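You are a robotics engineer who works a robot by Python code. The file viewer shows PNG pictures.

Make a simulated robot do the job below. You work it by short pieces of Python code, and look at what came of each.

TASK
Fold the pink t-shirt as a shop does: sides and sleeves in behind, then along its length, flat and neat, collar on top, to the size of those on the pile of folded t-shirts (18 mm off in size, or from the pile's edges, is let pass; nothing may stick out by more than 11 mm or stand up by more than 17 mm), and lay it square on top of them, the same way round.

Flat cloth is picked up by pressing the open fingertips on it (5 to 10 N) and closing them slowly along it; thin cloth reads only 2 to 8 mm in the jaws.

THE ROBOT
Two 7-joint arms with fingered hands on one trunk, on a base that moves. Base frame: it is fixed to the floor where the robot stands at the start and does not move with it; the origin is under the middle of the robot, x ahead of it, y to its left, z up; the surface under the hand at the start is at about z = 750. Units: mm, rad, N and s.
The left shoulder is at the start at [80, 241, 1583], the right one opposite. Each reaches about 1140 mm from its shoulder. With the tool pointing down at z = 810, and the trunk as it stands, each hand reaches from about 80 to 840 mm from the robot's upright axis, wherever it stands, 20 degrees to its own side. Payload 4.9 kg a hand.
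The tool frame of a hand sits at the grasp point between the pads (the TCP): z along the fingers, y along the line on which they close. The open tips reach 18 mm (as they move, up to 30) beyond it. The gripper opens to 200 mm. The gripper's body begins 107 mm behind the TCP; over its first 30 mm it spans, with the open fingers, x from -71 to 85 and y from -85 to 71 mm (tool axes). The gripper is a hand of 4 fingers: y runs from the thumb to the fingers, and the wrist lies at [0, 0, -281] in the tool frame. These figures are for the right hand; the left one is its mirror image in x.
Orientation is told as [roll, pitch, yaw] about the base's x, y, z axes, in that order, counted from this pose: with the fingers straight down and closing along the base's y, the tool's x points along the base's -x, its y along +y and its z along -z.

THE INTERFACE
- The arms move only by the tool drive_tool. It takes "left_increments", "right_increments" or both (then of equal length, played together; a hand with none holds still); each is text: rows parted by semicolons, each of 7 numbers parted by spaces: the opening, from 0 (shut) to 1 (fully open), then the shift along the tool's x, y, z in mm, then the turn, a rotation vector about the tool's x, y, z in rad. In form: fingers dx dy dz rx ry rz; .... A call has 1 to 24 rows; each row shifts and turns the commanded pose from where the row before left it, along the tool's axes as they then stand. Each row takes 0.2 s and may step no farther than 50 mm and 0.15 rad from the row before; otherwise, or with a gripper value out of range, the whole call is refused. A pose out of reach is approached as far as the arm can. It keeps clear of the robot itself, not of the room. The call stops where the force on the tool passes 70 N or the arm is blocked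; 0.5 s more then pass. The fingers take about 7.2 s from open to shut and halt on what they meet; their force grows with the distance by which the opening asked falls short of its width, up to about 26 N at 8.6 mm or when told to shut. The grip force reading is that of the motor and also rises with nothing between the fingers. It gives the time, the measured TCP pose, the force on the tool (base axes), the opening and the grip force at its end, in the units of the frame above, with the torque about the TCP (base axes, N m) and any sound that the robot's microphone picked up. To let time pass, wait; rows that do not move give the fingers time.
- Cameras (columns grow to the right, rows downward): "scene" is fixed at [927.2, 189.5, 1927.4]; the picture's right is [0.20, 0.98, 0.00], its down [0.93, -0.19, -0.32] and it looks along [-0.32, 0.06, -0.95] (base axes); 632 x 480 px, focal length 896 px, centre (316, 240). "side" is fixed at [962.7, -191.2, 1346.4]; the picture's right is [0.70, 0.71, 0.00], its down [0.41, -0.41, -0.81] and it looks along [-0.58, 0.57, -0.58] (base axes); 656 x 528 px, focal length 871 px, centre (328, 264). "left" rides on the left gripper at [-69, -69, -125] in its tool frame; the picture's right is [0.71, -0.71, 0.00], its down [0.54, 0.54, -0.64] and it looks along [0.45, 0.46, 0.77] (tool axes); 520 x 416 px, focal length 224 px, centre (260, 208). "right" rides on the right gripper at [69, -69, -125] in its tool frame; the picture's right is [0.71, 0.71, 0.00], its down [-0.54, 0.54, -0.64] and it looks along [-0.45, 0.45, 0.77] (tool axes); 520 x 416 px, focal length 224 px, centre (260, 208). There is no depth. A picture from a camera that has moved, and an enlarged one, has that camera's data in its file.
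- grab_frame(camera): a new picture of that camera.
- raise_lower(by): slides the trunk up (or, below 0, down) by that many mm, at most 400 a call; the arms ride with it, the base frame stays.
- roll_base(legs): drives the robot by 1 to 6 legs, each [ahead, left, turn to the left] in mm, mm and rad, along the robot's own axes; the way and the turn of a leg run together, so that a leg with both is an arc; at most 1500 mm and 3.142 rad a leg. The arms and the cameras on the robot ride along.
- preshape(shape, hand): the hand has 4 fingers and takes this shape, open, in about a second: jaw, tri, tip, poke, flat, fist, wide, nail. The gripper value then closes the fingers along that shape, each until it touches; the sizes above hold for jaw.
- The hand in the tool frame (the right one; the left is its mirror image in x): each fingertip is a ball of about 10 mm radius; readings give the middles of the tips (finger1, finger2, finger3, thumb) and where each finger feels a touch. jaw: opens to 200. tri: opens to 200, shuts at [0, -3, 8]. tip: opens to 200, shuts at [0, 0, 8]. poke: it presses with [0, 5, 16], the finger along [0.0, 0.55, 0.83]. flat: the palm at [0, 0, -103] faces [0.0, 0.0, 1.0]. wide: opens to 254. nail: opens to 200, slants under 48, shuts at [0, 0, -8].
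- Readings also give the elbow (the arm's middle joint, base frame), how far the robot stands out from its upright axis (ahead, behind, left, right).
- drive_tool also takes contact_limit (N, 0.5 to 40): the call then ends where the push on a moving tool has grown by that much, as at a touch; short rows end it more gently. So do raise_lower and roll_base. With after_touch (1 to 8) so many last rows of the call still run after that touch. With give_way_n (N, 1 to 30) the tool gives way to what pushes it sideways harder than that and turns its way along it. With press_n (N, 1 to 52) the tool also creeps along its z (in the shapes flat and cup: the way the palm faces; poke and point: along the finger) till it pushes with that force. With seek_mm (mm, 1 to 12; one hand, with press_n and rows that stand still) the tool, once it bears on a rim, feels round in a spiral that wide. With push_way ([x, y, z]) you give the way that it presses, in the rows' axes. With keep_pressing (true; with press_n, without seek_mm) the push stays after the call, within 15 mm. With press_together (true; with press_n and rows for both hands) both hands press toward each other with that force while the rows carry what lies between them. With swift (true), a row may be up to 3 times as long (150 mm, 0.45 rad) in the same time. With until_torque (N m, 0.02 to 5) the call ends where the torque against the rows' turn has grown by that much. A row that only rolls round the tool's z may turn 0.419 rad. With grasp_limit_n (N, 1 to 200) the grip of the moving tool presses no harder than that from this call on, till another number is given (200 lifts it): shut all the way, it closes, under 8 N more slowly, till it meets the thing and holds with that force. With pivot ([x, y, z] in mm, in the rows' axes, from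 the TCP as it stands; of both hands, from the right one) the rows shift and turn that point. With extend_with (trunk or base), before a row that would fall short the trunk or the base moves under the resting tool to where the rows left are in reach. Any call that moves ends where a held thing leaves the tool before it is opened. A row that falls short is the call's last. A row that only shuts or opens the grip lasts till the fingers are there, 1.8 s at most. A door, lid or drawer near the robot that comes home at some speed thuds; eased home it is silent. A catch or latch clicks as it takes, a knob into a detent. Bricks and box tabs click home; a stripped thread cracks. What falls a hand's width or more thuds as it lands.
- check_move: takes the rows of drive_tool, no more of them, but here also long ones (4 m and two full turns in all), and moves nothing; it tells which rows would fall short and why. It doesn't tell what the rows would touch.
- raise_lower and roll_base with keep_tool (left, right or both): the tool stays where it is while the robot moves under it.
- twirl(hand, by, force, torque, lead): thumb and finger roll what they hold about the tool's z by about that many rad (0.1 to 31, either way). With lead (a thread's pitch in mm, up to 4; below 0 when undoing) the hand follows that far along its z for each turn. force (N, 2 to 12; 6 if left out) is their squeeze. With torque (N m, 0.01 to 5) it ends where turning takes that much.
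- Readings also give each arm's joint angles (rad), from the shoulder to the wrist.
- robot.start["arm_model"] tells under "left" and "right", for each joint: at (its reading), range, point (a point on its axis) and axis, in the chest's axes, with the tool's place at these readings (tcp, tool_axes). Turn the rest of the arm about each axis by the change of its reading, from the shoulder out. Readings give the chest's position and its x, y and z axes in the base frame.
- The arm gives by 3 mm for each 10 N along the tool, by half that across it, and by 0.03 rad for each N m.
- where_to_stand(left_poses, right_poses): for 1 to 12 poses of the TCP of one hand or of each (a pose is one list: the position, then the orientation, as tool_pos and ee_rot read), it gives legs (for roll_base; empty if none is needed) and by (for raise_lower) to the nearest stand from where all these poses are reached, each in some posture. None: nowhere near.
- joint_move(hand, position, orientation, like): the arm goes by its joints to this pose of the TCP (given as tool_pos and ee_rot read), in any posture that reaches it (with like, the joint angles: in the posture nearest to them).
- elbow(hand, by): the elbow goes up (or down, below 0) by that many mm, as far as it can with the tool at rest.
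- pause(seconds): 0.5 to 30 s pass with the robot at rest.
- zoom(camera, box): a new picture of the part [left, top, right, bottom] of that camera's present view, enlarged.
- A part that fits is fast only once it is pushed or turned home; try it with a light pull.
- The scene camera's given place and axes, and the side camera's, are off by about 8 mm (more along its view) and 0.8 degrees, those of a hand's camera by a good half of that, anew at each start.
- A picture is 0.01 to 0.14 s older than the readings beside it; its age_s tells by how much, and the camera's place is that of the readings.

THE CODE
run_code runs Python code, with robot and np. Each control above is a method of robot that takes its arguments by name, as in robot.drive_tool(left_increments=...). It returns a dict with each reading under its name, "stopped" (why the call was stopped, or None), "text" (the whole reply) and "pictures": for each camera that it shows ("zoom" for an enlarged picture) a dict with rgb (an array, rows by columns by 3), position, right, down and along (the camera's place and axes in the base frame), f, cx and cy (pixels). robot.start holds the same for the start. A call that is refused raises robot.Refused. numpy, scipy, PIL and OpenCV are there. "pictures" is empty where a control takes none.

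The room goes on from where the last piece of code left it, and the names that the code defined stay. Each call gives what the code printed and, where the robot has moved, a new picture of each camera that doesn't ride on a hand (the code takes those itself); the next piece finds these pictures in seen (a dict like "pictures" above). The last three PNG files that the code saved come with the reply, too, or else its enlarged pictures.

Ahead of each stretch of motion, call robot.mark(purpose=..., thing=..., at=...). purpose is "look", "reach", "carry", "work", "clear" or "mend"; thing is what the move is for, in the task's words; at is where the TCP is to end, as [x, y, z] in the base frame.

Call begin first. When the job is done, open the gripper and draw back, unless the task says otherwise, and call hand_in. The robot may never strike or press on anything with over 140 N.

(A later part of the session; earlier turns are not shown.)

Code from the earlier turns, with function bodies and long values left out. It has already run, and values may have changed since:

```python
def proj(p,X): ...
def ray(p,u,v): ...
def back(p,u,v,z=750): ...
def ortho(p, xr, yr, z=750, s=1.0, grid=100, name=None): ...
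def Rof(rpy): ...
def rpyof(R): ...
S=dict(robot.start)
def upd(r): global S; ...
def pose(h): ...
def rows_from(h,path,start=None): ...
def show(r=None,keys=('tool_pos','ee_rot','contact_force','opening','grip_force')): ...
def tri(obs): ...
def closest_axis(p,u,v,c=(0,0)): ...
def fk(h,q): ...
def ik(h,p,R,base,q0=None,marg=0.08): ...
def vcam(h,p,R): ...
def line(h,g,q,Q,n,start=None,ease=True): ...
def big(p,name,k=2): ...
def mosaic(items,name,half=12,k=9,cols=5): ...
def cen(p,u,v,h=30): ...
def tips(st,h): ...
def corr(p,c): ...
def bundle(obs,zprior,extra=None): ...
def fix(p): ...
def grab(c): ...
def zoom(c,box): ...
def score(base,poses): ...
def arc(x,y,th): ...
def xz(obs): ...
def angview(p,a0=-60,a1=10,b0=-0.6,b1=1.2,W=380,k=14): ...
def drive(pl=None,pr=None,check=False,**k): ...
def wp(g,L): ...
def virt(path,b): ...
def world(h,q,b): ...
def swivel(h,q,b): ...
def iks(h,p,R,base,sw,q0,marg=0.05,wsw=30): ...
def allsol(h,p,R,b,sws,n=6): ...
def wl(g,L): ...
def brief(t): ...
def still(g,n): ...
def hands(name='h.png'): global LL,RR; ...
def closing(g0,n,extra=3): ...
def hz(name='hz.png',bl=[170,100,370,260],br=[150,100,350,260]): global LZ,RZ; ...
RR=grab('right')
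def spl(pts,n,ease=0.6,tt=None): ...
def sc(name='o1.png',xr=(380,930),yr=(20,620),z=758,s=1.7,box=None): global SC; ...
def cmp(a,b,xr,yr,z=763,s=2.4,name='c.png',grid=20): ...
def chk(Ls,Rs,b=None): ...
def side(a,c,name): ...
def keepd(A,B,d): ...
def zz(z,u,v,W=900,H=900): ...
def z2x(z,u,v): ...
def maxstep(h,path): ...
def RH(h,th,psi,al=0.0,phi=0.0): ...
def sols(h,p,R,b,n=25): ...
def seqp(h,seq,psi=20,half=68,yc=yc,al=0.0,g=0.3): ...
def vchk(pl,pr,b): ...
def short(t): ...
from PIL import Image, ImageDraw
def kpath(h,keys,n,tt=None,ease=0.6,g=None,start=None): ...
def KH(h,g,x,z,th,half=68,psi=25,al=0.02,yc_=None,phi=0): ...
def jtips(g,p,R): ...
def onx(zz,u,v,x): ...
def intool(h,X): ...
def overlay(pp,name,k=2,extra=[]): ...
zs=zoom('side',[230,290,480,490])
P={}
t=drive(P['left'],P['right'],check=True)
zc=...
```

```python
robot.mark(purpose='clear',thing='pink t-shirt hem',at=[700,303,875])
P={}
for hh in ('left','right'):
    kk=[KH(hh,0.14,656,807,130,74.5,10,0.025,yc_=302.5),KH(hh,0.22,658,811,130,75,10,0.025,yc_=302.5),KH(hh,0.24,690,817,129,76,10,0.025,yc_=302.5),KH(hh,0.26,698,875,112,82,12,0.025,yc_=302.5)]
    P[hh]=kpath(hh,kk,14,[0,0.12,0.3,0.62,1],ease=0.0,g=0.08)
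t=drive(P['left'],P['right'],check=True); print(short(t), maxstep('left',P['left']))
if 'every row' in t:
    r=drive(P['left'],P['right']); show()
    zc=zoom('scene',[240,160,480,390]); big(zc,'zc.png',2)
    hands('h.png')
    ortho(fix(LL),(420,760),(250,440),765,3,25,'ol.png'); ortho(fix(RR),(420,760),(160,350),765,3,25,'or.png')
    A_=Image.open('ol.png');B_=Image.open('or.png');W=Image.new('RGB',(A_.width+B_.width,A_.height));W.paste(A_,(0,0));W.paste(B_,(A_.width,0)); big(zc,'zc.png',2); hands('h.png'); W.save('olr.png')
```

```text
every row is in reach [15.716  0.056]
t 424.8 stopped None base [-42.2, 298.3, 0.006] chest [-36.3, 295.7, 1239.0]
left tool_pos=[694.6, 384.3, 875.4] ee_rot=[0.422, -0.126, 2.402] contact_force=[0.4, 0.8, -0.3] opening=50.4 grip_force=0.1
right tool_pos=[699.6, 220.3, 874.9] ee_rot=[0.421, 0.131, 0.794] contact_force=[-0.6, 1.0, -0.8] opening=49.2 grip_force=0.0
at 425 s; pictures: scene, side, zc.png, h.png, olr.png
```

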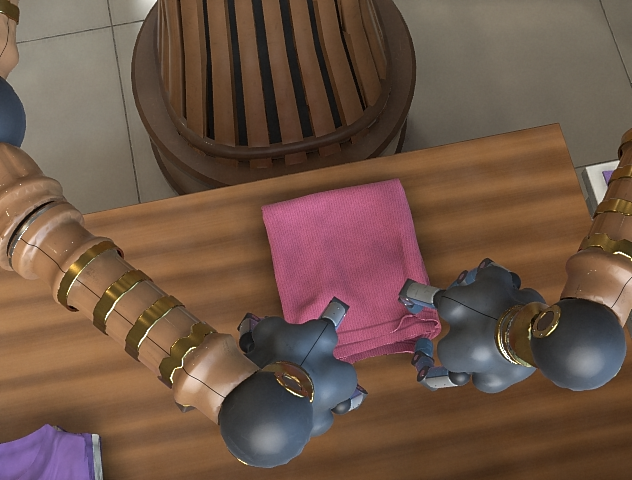

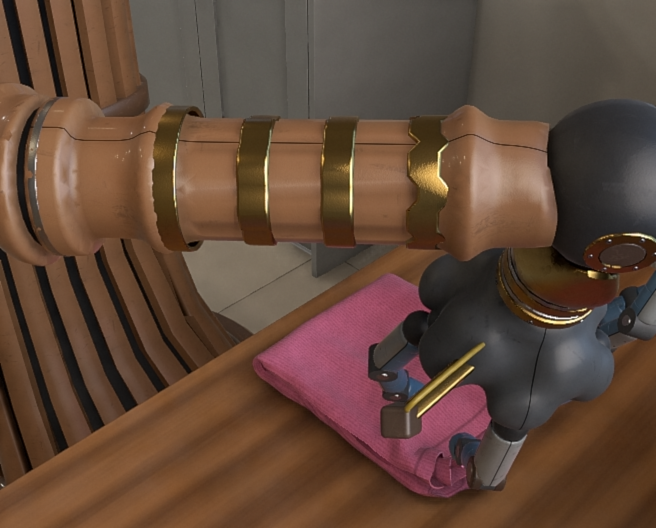

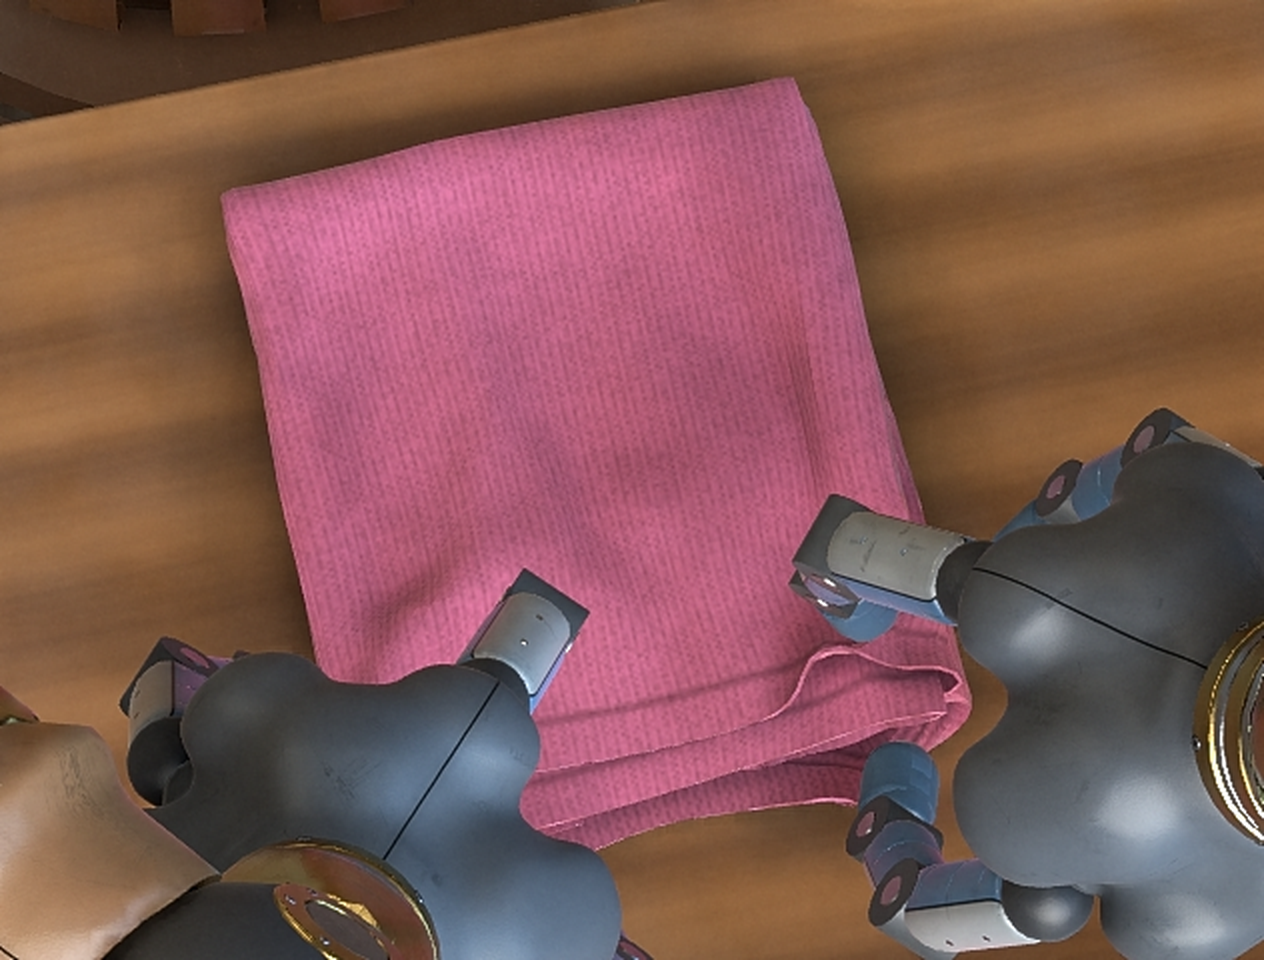

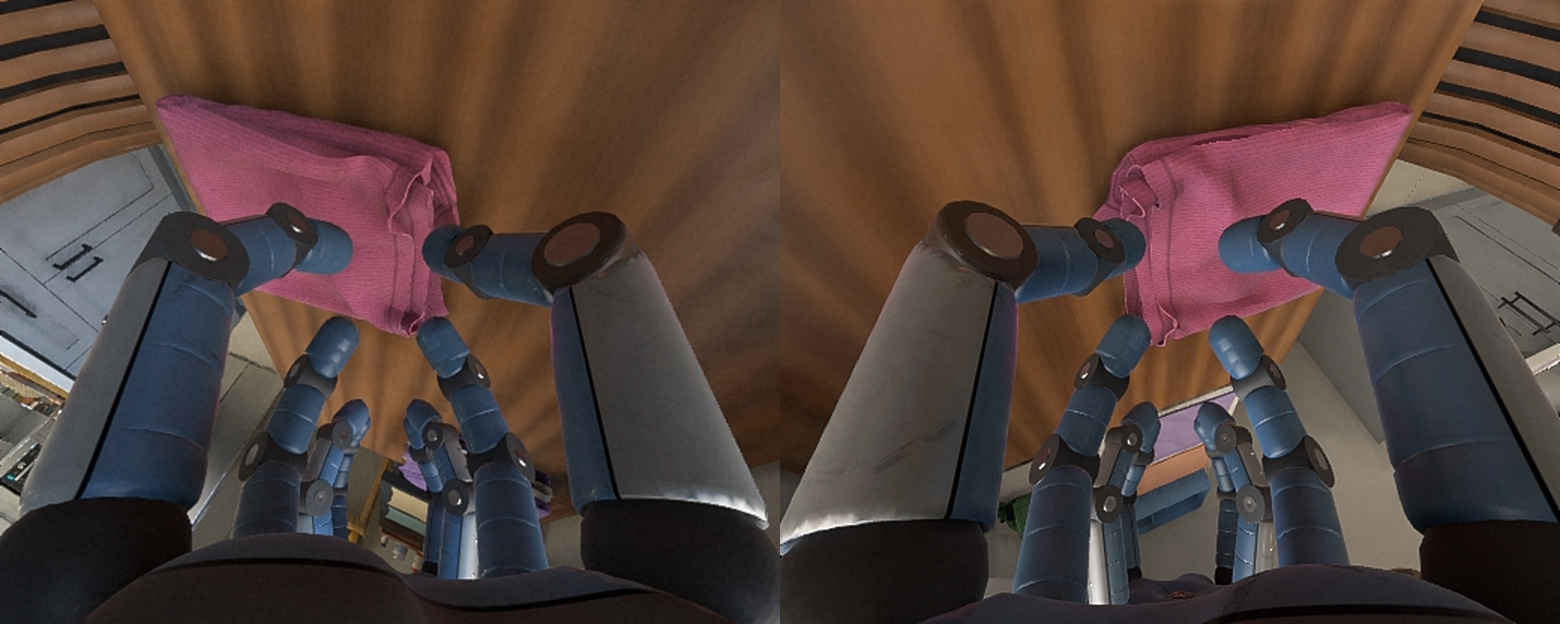

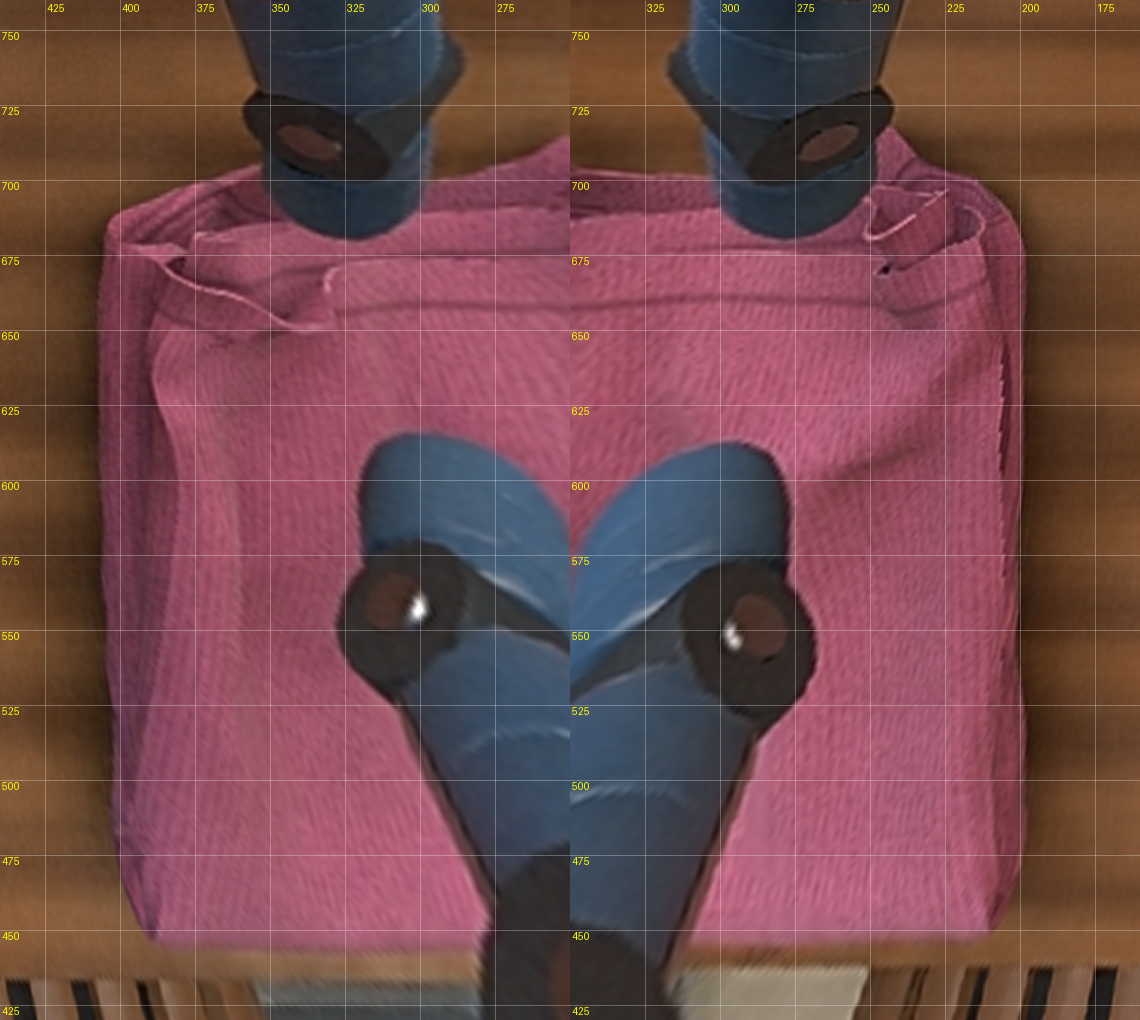

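```python
robot.mark(purpose='reach',thing='folded pink t-shirt (fold end)',at=[530,302,783])
r=upd(robot.roll_base(legs=[[-203,0,0]])); show()
zc=zoom('scene',[240,160,480,390]); 
ortho(fix(zc),(420,740),(170,430),770,3.5,25,'oc.png')
zs=zoom('side',[230,250,580,528]); big(zs,'zs.png',2)
```

```text
t 427.0 stopped None base [-247.8, 298.1, 0.009] chest [-243.8, 293.9, 1239.0]
left tool_pos=[487.6, 382.7, 875.2] ee_rot=[0.422, -0.126, 2.402] contact_force=[-0.6, 0.4, -0.1] opening=50.4 grip_force=0.1
right tool_pos=[492.4, 218.4, 874.8] ee_rot=[0.421, 0.131, 0.794] contact_force=[0.8, -0.2, -1.5] opening=49.2 grip_force=0.0
at 427 s; pictures: scene, side, oc.png, zs.png
```

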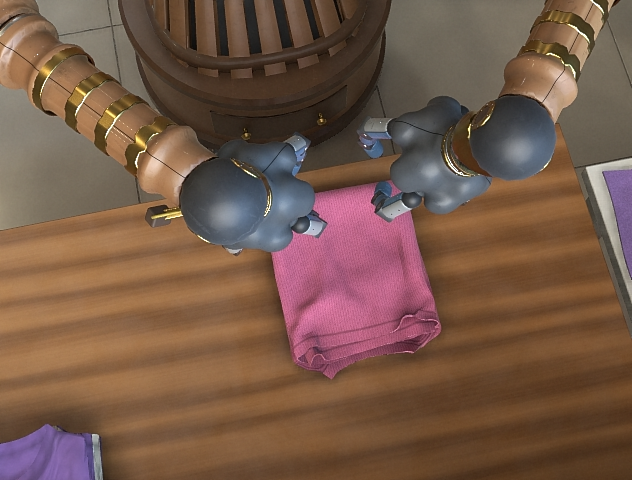

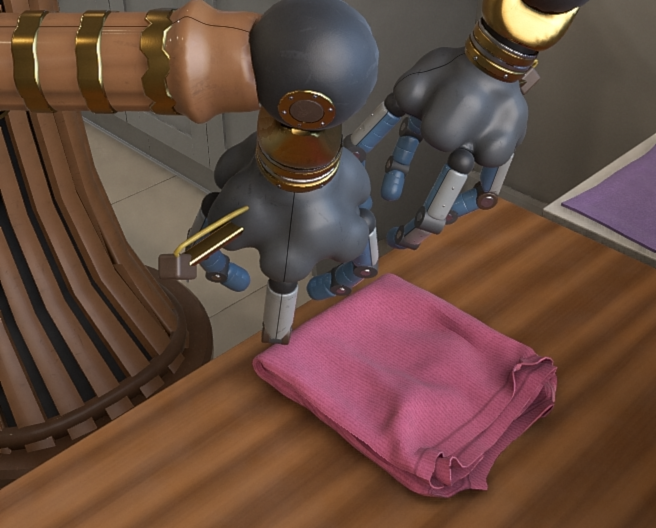

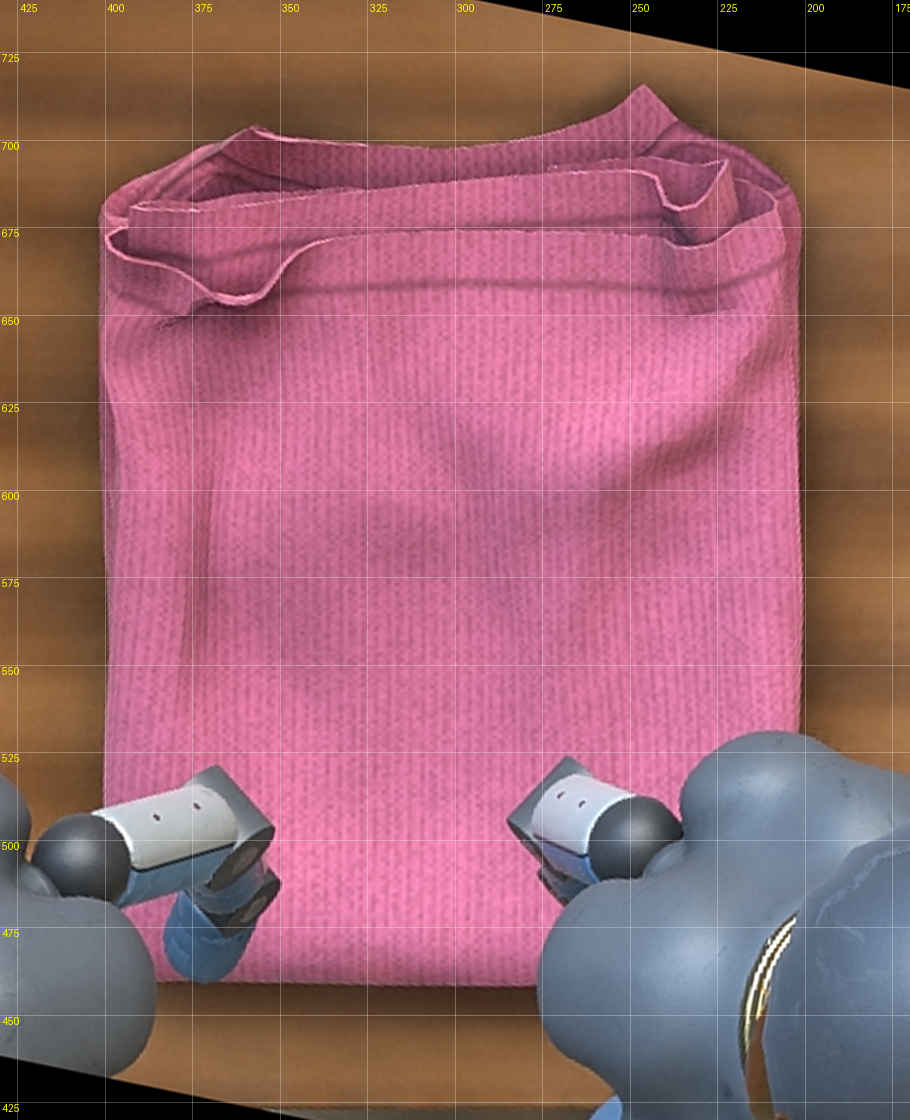

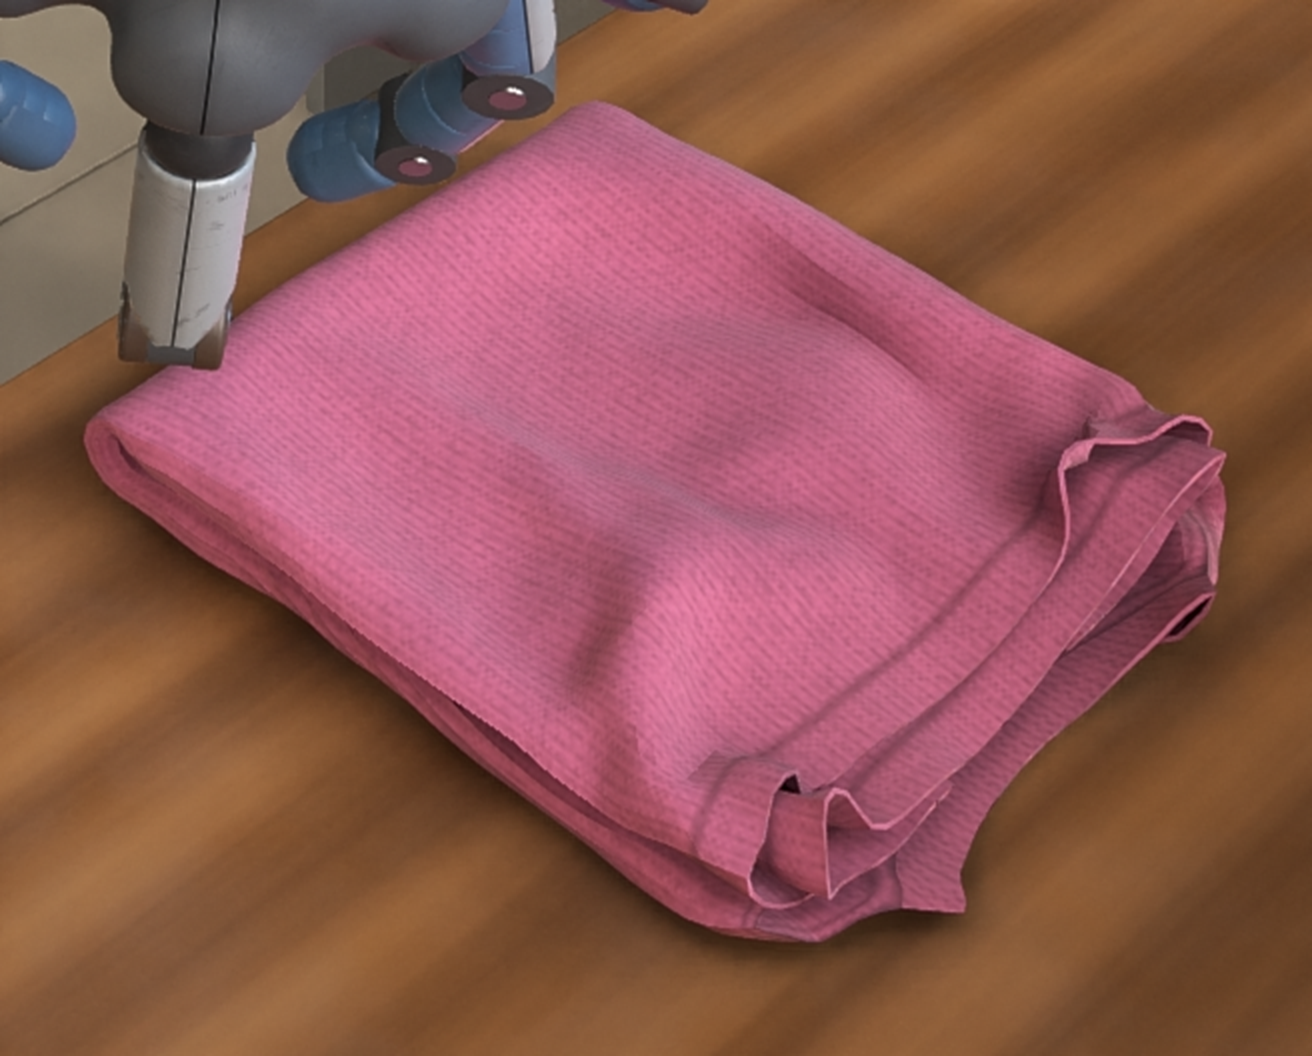

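```python
yc=301
robot.mark(purpose='work',thing='folded pink t-shirt (slide the fold end over the table edge)',at=[447,301,783])
P={}
for hh in ('left','right'):
    kk=[KH(hh,0.2,520,835,88,73,7,0.0),KH(hh,0.2,532,783,72,71,6,0.0)]
    a_=kpath(hh,kk,11,[0,0.55,1],ease=0.6)
    b_=kpath(hh,[KH(hh,0.2,447,783,72,71,6,0.0)],11,[0,1],ease=0.7,g=0.2,start=a_[-1][1:])
    P[hh]=a_+[a_[-1]]+b_
    print(np.round(jtips(*a_[-1]),1).tolist())
t=drive(P['left'],P['right'],check=True); print(short(t), maxstep('left',P['left']))
if 'every row' in t:
    r=drive(P['left'],P['right']); show()
    hands('h.png'); sc('cur.png',(340,740),(150,450),765,2.5)
```

```text
[[553.9, 350.1, 784.1], [513.6, 350.1, 771.0], [515.0, 392.3, 766.8], [555.3, 392.3, 779.9]]
[[515.0, 209.7, 766.8], [513.6, 251.9, 771.0], [553.9, 251.9, 784.1], [555.3, 209.7, 779.9]]
every row is in reach [12.458  0.091]
t 432.1 stopped None base [-247.7, 298.1, 0.009] chest [-245.3, 293.9, 1239.0]
left tool_pos=[447.0, 372.1, 783.6] ee_rot=[-0.152, 0.293, 2.32] contact_force=[0.2, -0.3, 0.8] opening=39.9 grip_force=0.1
right tool_pos=[446.3, 229.3, 783.9] ee_rot=[-0.154, -0.29, 0.827] contact_force=[-1.1, 0.6, 2.7] opening=39.3 grip_force=0.1
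at 432 s; pictures: scene, side, h.png, cur.png
```

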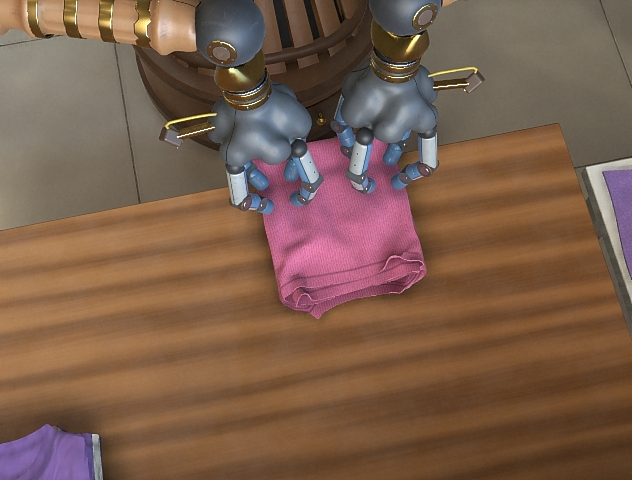

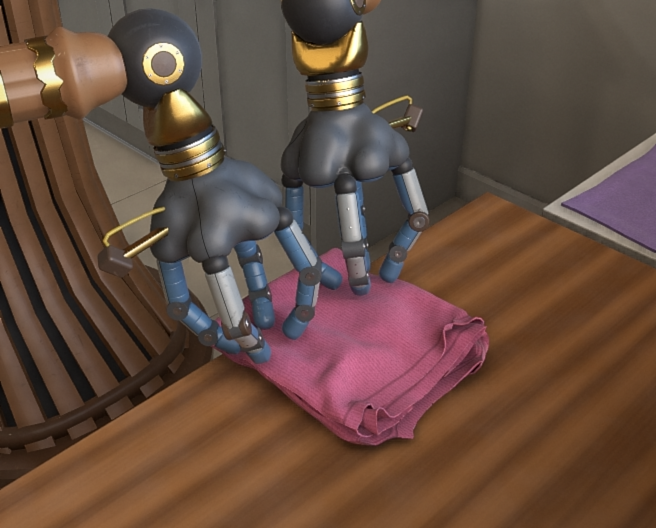

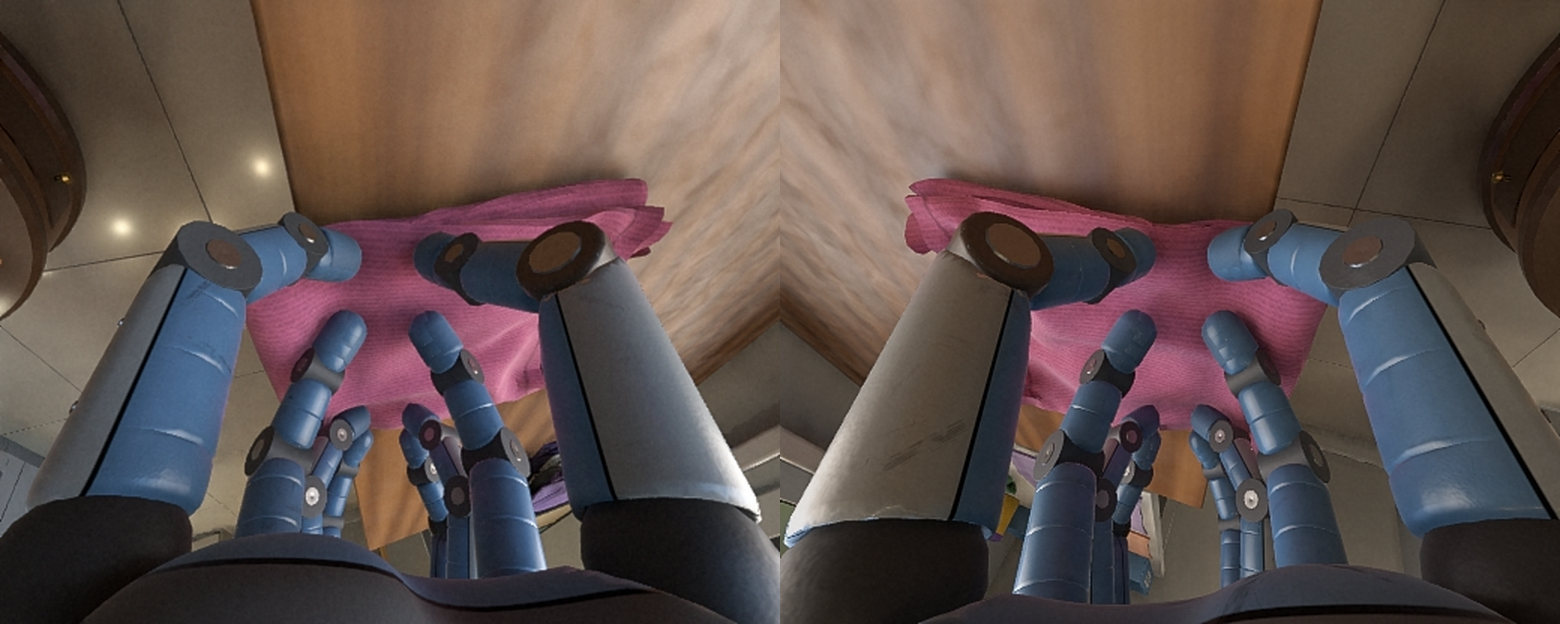

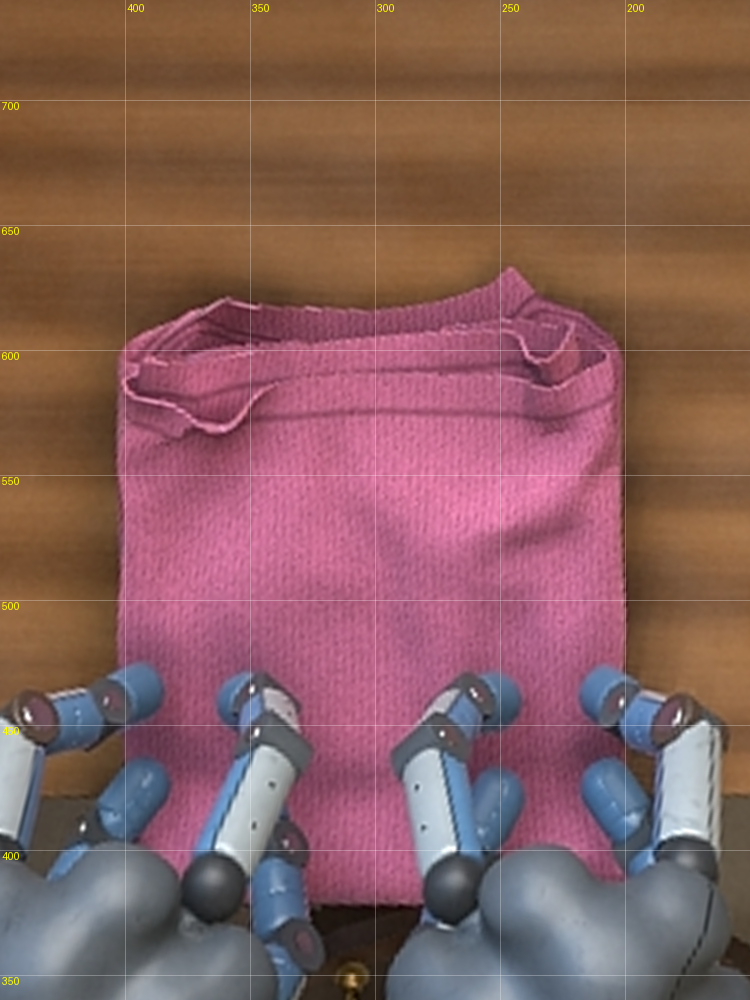

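```python
robot.mark(purpose='reach',thing='folded pink t-shirt (fold end)',at=[338,301,755])
P={}
for hh in ('left','right'):
    kk=[KH(hh,0.24,440,828,64,73,8,0.0),KH(hh,0.36,378,838,36,73,12,0.0),KH(hh,0.44,338,798,14,73,14,0.0),KH(hh,0.44,340,755,2,73,12,0.0)]
    P[hh]=kpath(hh,kk,17,[0,0.2,0.52,0.8,1],ease=0.5)
t=drive(P['left'],P['right'],check=True); print(short(t), maxstep('left',P['left']))
print([np.round(jtips(*a)[0][[0,2]]).tolist() for a in P['right']])
if 'every row' in t:
    r=drive(P['left'],P['right']); show()
    hands('h.png')
    zl=zoom('left',[170,60,370,220]); big(zl,'zl.png',2)
    zr=zoom('right',[150,60,350,220]); big(zr,'zr.png',2)
```

```text
every row is in reach [17.11   0.112]
[[429.0, 777.0], [428.0, 788.0], [426.0, 799.0], [424.0, 807.0], [419.0, 808.0], [408.0, 808.0], [394.0, 807.0], [379.0, 805.0], [369.0, 802.0], [358.0, 794.0], [349.0, 781.0], [345.0, 767.0], [346.0, 755.0], [348.0, 744.0], [350.0, 734.0], [352.0, 724.0], [354.0, 716.0]]
t 436.6 stopped None base [-247.7, 298.1, 0.009] chest [-247.5, 293.9, 1239.3]
left tool_pos=[340.3, 374.6, 753.8] ee_rot=[-1.527, 0.792, 1.391] contact_force=[4.1, -1.7, 0.1] opening=86.1 grip_force=0.0
right tool_pos=[341.5, 229.5, 754.7] ee_rot=[-1.525, -0.796, 1.744] contact_force=[-3.9, 2.2, 1.0] opening=88.3 grip_force=0.1
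at 437 s; pictures: scene, side, h.png, zl.png, zr.png
```

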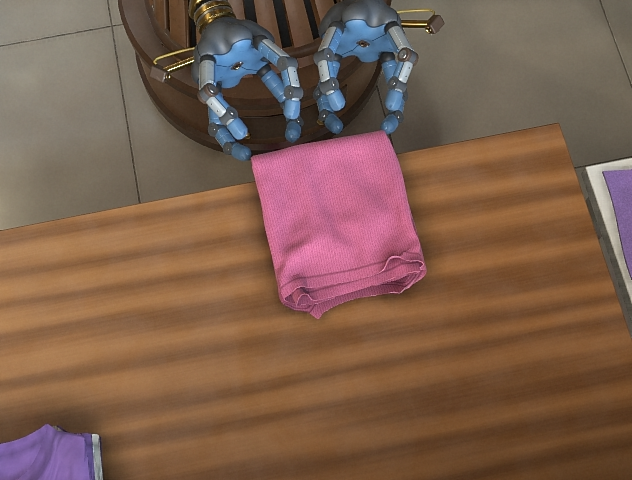

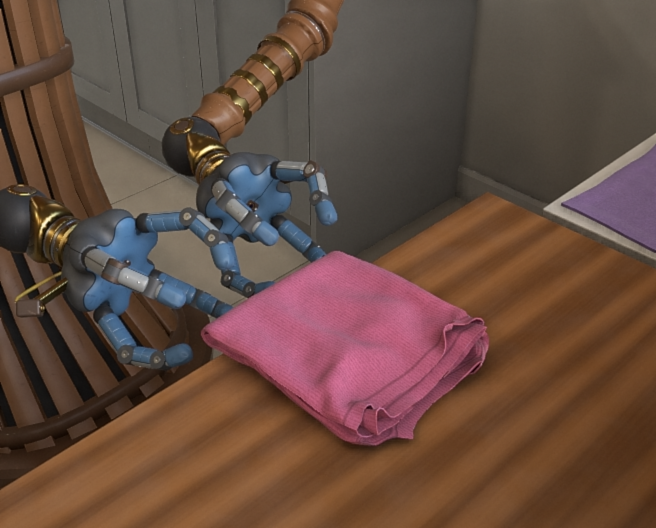

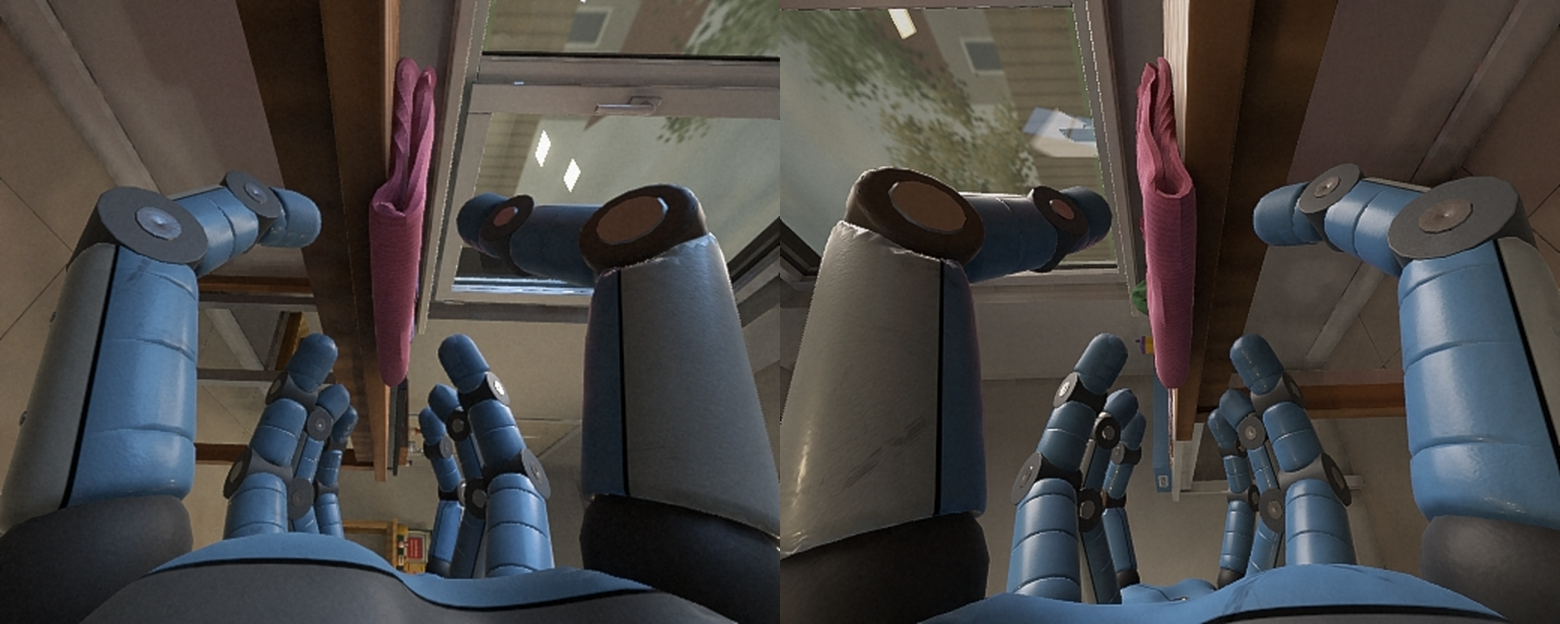

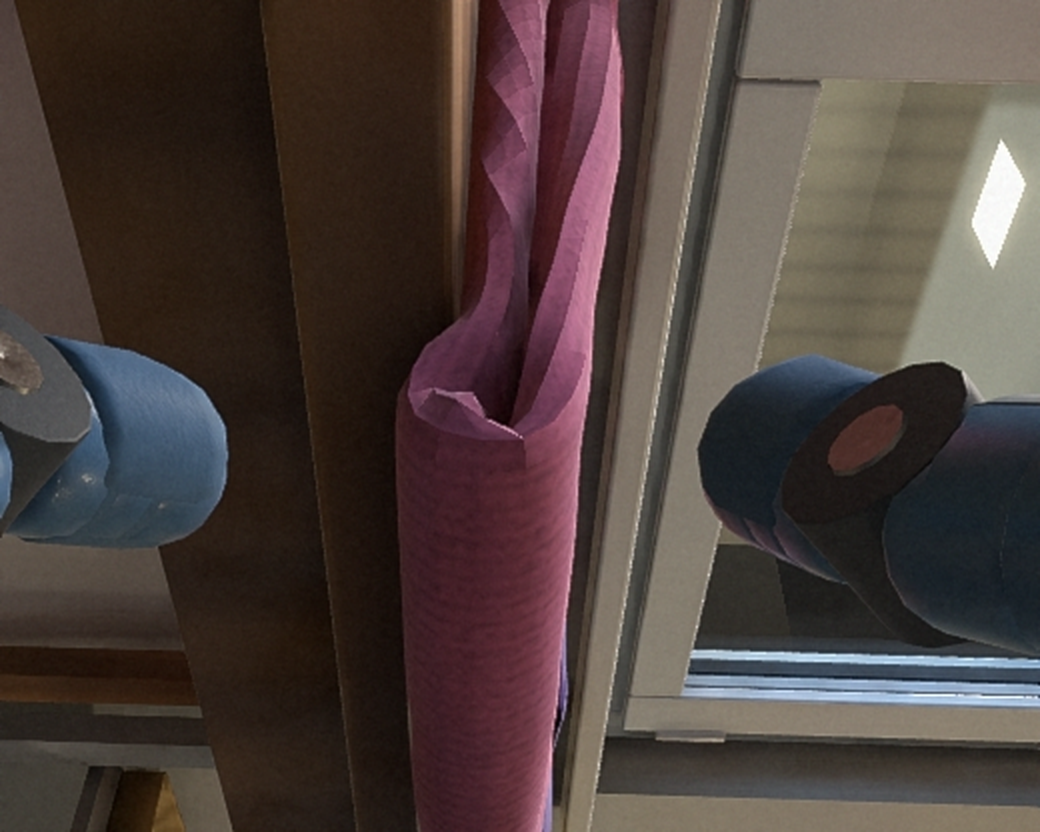

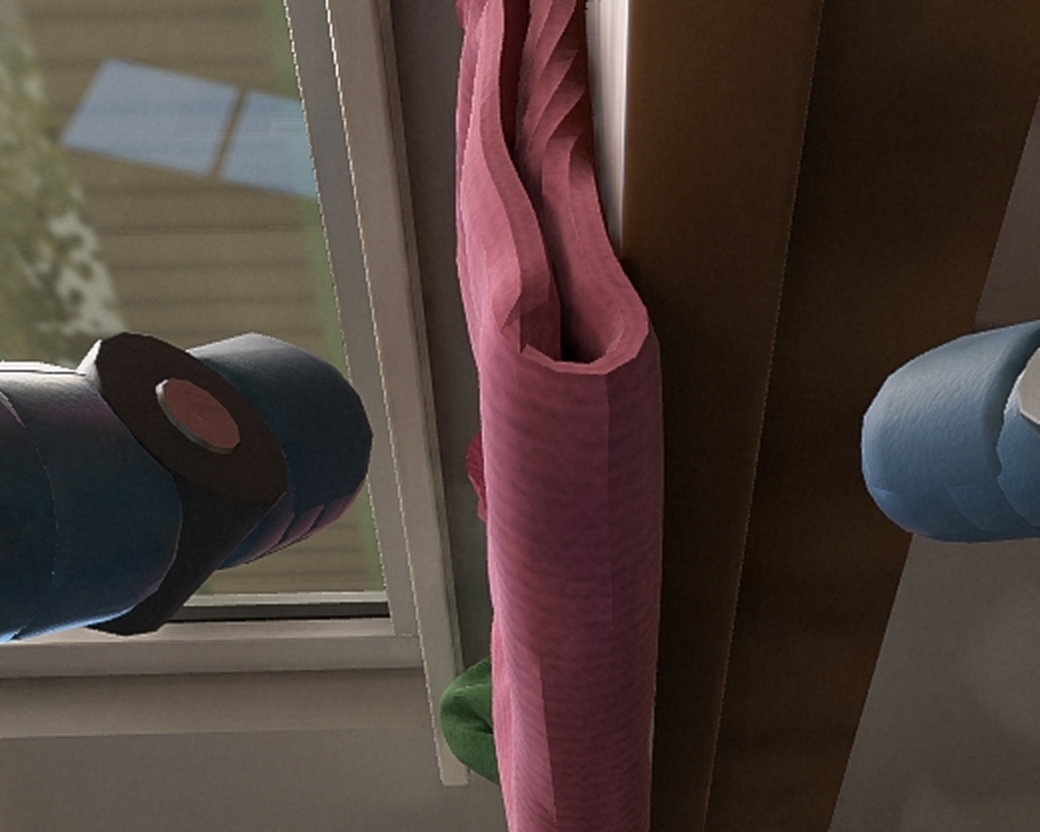

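```python
robot.mark(purpose='reach',thing='folded pink t-shirt (fold end)',at=[393,301,758])
P={}
for hh in ('left','right'):
    kk=[KH(hh,0.36,378,757,1,70,11,0.0),KH(hh,0.27,393,758,0,64,11,0.0),KH(hh,0.16,394.5,758,0,63,11,0.0),KH(hh,0.08,395,758,0,63,11,0.0)]
    P[hh]=kpath(hh,kk,17,[0,0.22,0.46,0.74,1],ease=0.0,g=0.44)
    P[hh]+=[P[hh][-1]]*2
t=drive(P['left'],P['right'],check=True); print(short(t), maxstep('left',P['left']))
print([np.round(jtips(*a)[0]).tolist() for a in P['right']])
if 'every row' in t:
    r=drive(P['left'],P['right']); show()
    for hh in ('left','right'): print(np.round(tips(S,hh),1).tolist(), r.get(hh+'_touch'))
    hz()
    zs=zoom('side',[160,215,400,408]); big(zs,'zs.png',2)
```

```text
every row is in reach [1.2709e+01 6.0000e-03]
[[368.0, 195.0, 718.0], [378.0, 197.0, 721.0], [387.0, 199.0, 723.0], [393.0, 201.0, 725.0], [398.0, 204.0, 727.0], [402.0, 208.0, 729.0], [405.0, 211.0, 730.0], [406.0, 213.0, 732.0], [406.0, 215.0, 734.0], [406.0, 217.0, 735.0], [406.0, 219.0, 737.0], [406.0, 221.0, 739.0], [406.0, 222.0, 740.0], [406.0, 223.0, 741.0], [406.0, 225.0, 743.0], [405.0, 226.0, 744.0], [405.0, 227.0, 745.0], [405.0, 227.0, 745.0], [405.0, 227.0, 745.0]]
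t 441.6 stopped None base [-247.7, 298.1, 0.009] chest [-247.2, 293.9, 1239.0]
left tool_pos=[394.6, 363.1, 758.5] ee_rot=[-1.564, 0.785, 1.381] contact_force=[2.8, -4.5, -0.1] opening=29.4 grip_force=20.1
right tool_pos=[394.0, 238.2, 758.3] ee_rot=[-1.569, -0.784, 1.766] contact_force=[-4.9, 4.7, 0.1] opening=27.9 grip_force=20.0
[[397.2, 367.9, 747.0], [395.3, 354.4, 747.2], [395.9, 354.0, 769.4], [399.8, 374.4, 770.3]] None
[[397.2, 232.8, 746.9], [395.9, 246.0, 748.3], [396.4, 249.6, 770.9], [399.8, 228.9, 769.1]] None
at 442 s; pictures: scene, side, hz.png, zs.png
```

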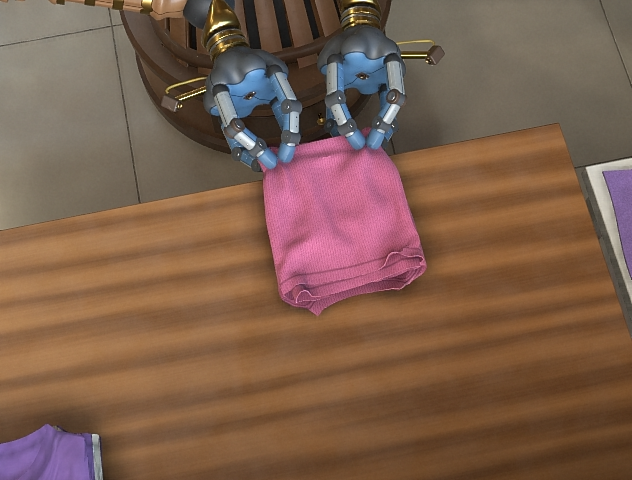

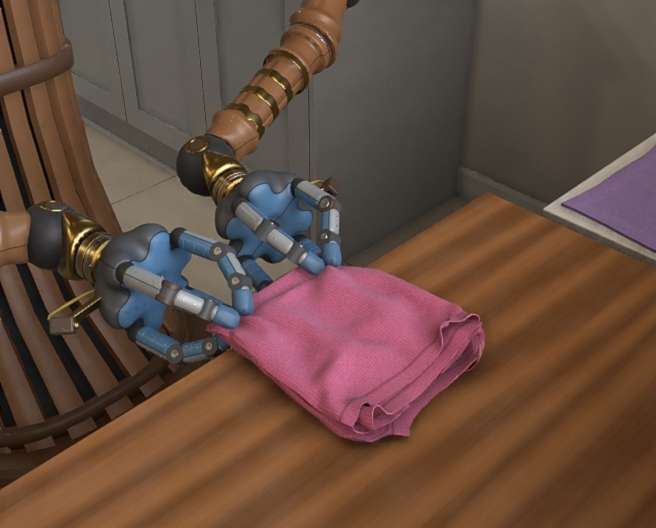

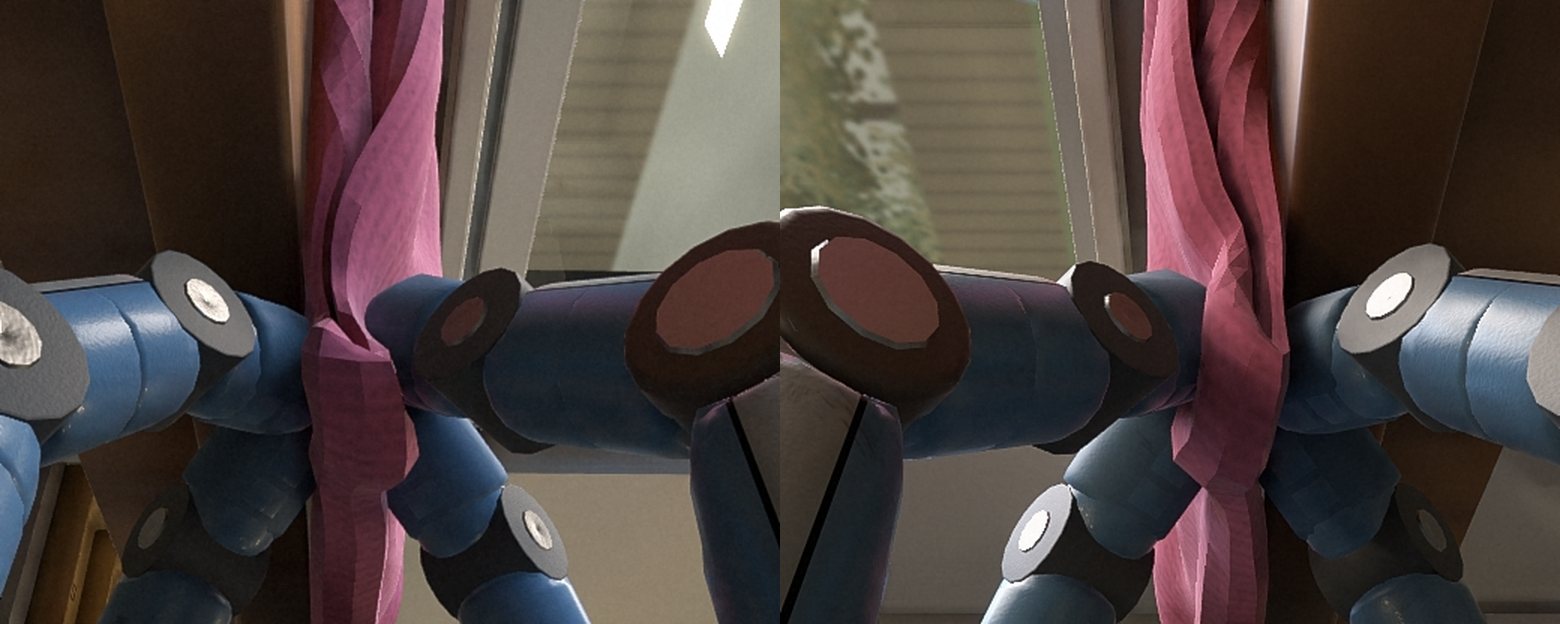

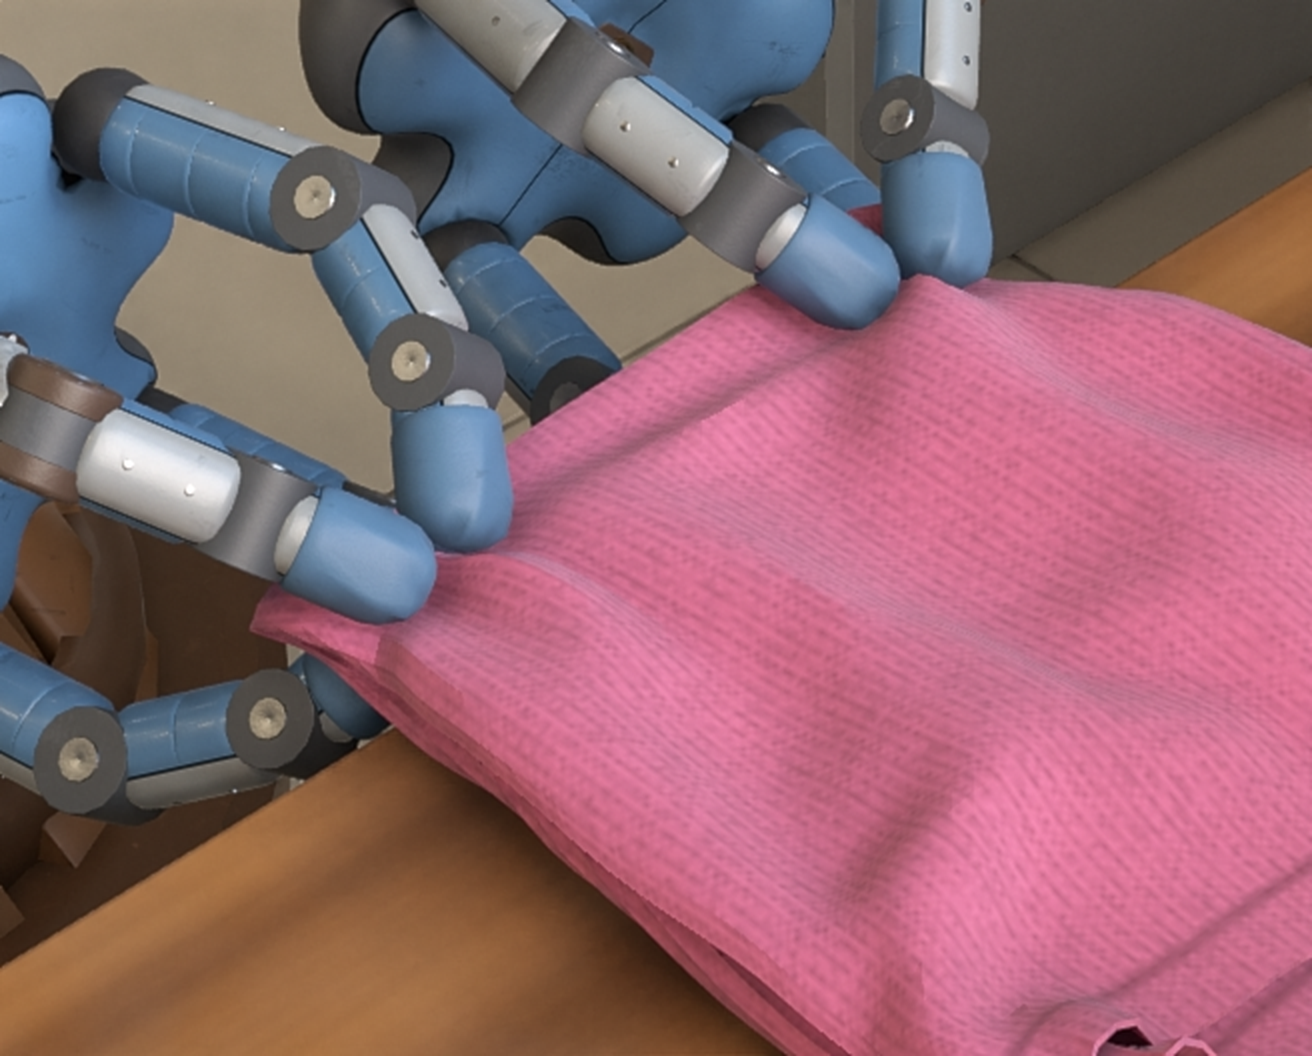

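```python
robot.mark(purpose='work',thing='folded pink t-shirt (turn it face up)',at=[362,301,995])
P={}
for hh in ('left','right'):
    kk=[KH(hh,0.08,388,795,14,61.5,12,0.0),KH(hh,0.08,372,895,50,61.5,12,0.0),KH(hh,0.08,362,995,80,61.5,12,0.0)]
    P[hh]=kpath(hh,kk,22,[0,0.18,0.58,1],ease=0.7,g=0.08)
t=drive(P['left'],P['right'],check=True); print(short(t), maxstep('left',P['left']))
if 'every row' in t:
    r=drive(P['left'],P['right'],grasp_limit_n=12); show()
    hands('h.png')
```

```text
every row is in reach [16.006  0.096]
t 446.5 stopped None base [-247.7, 298.1, 0.009] chest [-245.1, 293.7, 1238.7]
left tool_pos=[361.7, 361.5, 994.8] ee_rot=[0.019, 0.271, 2.342] contact_force=[-0.3, -0.8, -0.4] opening=25.6 grip_force=12.3
right tool_pos=[361.8, 240.0, 994.6] ee_rot=[0.017, -0.274, 0.801] contact_force=[-1.8, 1.8, -1.8] opening=21.7 grip_force=12.0
at 447 s; pictures: scene, side, h.png
```

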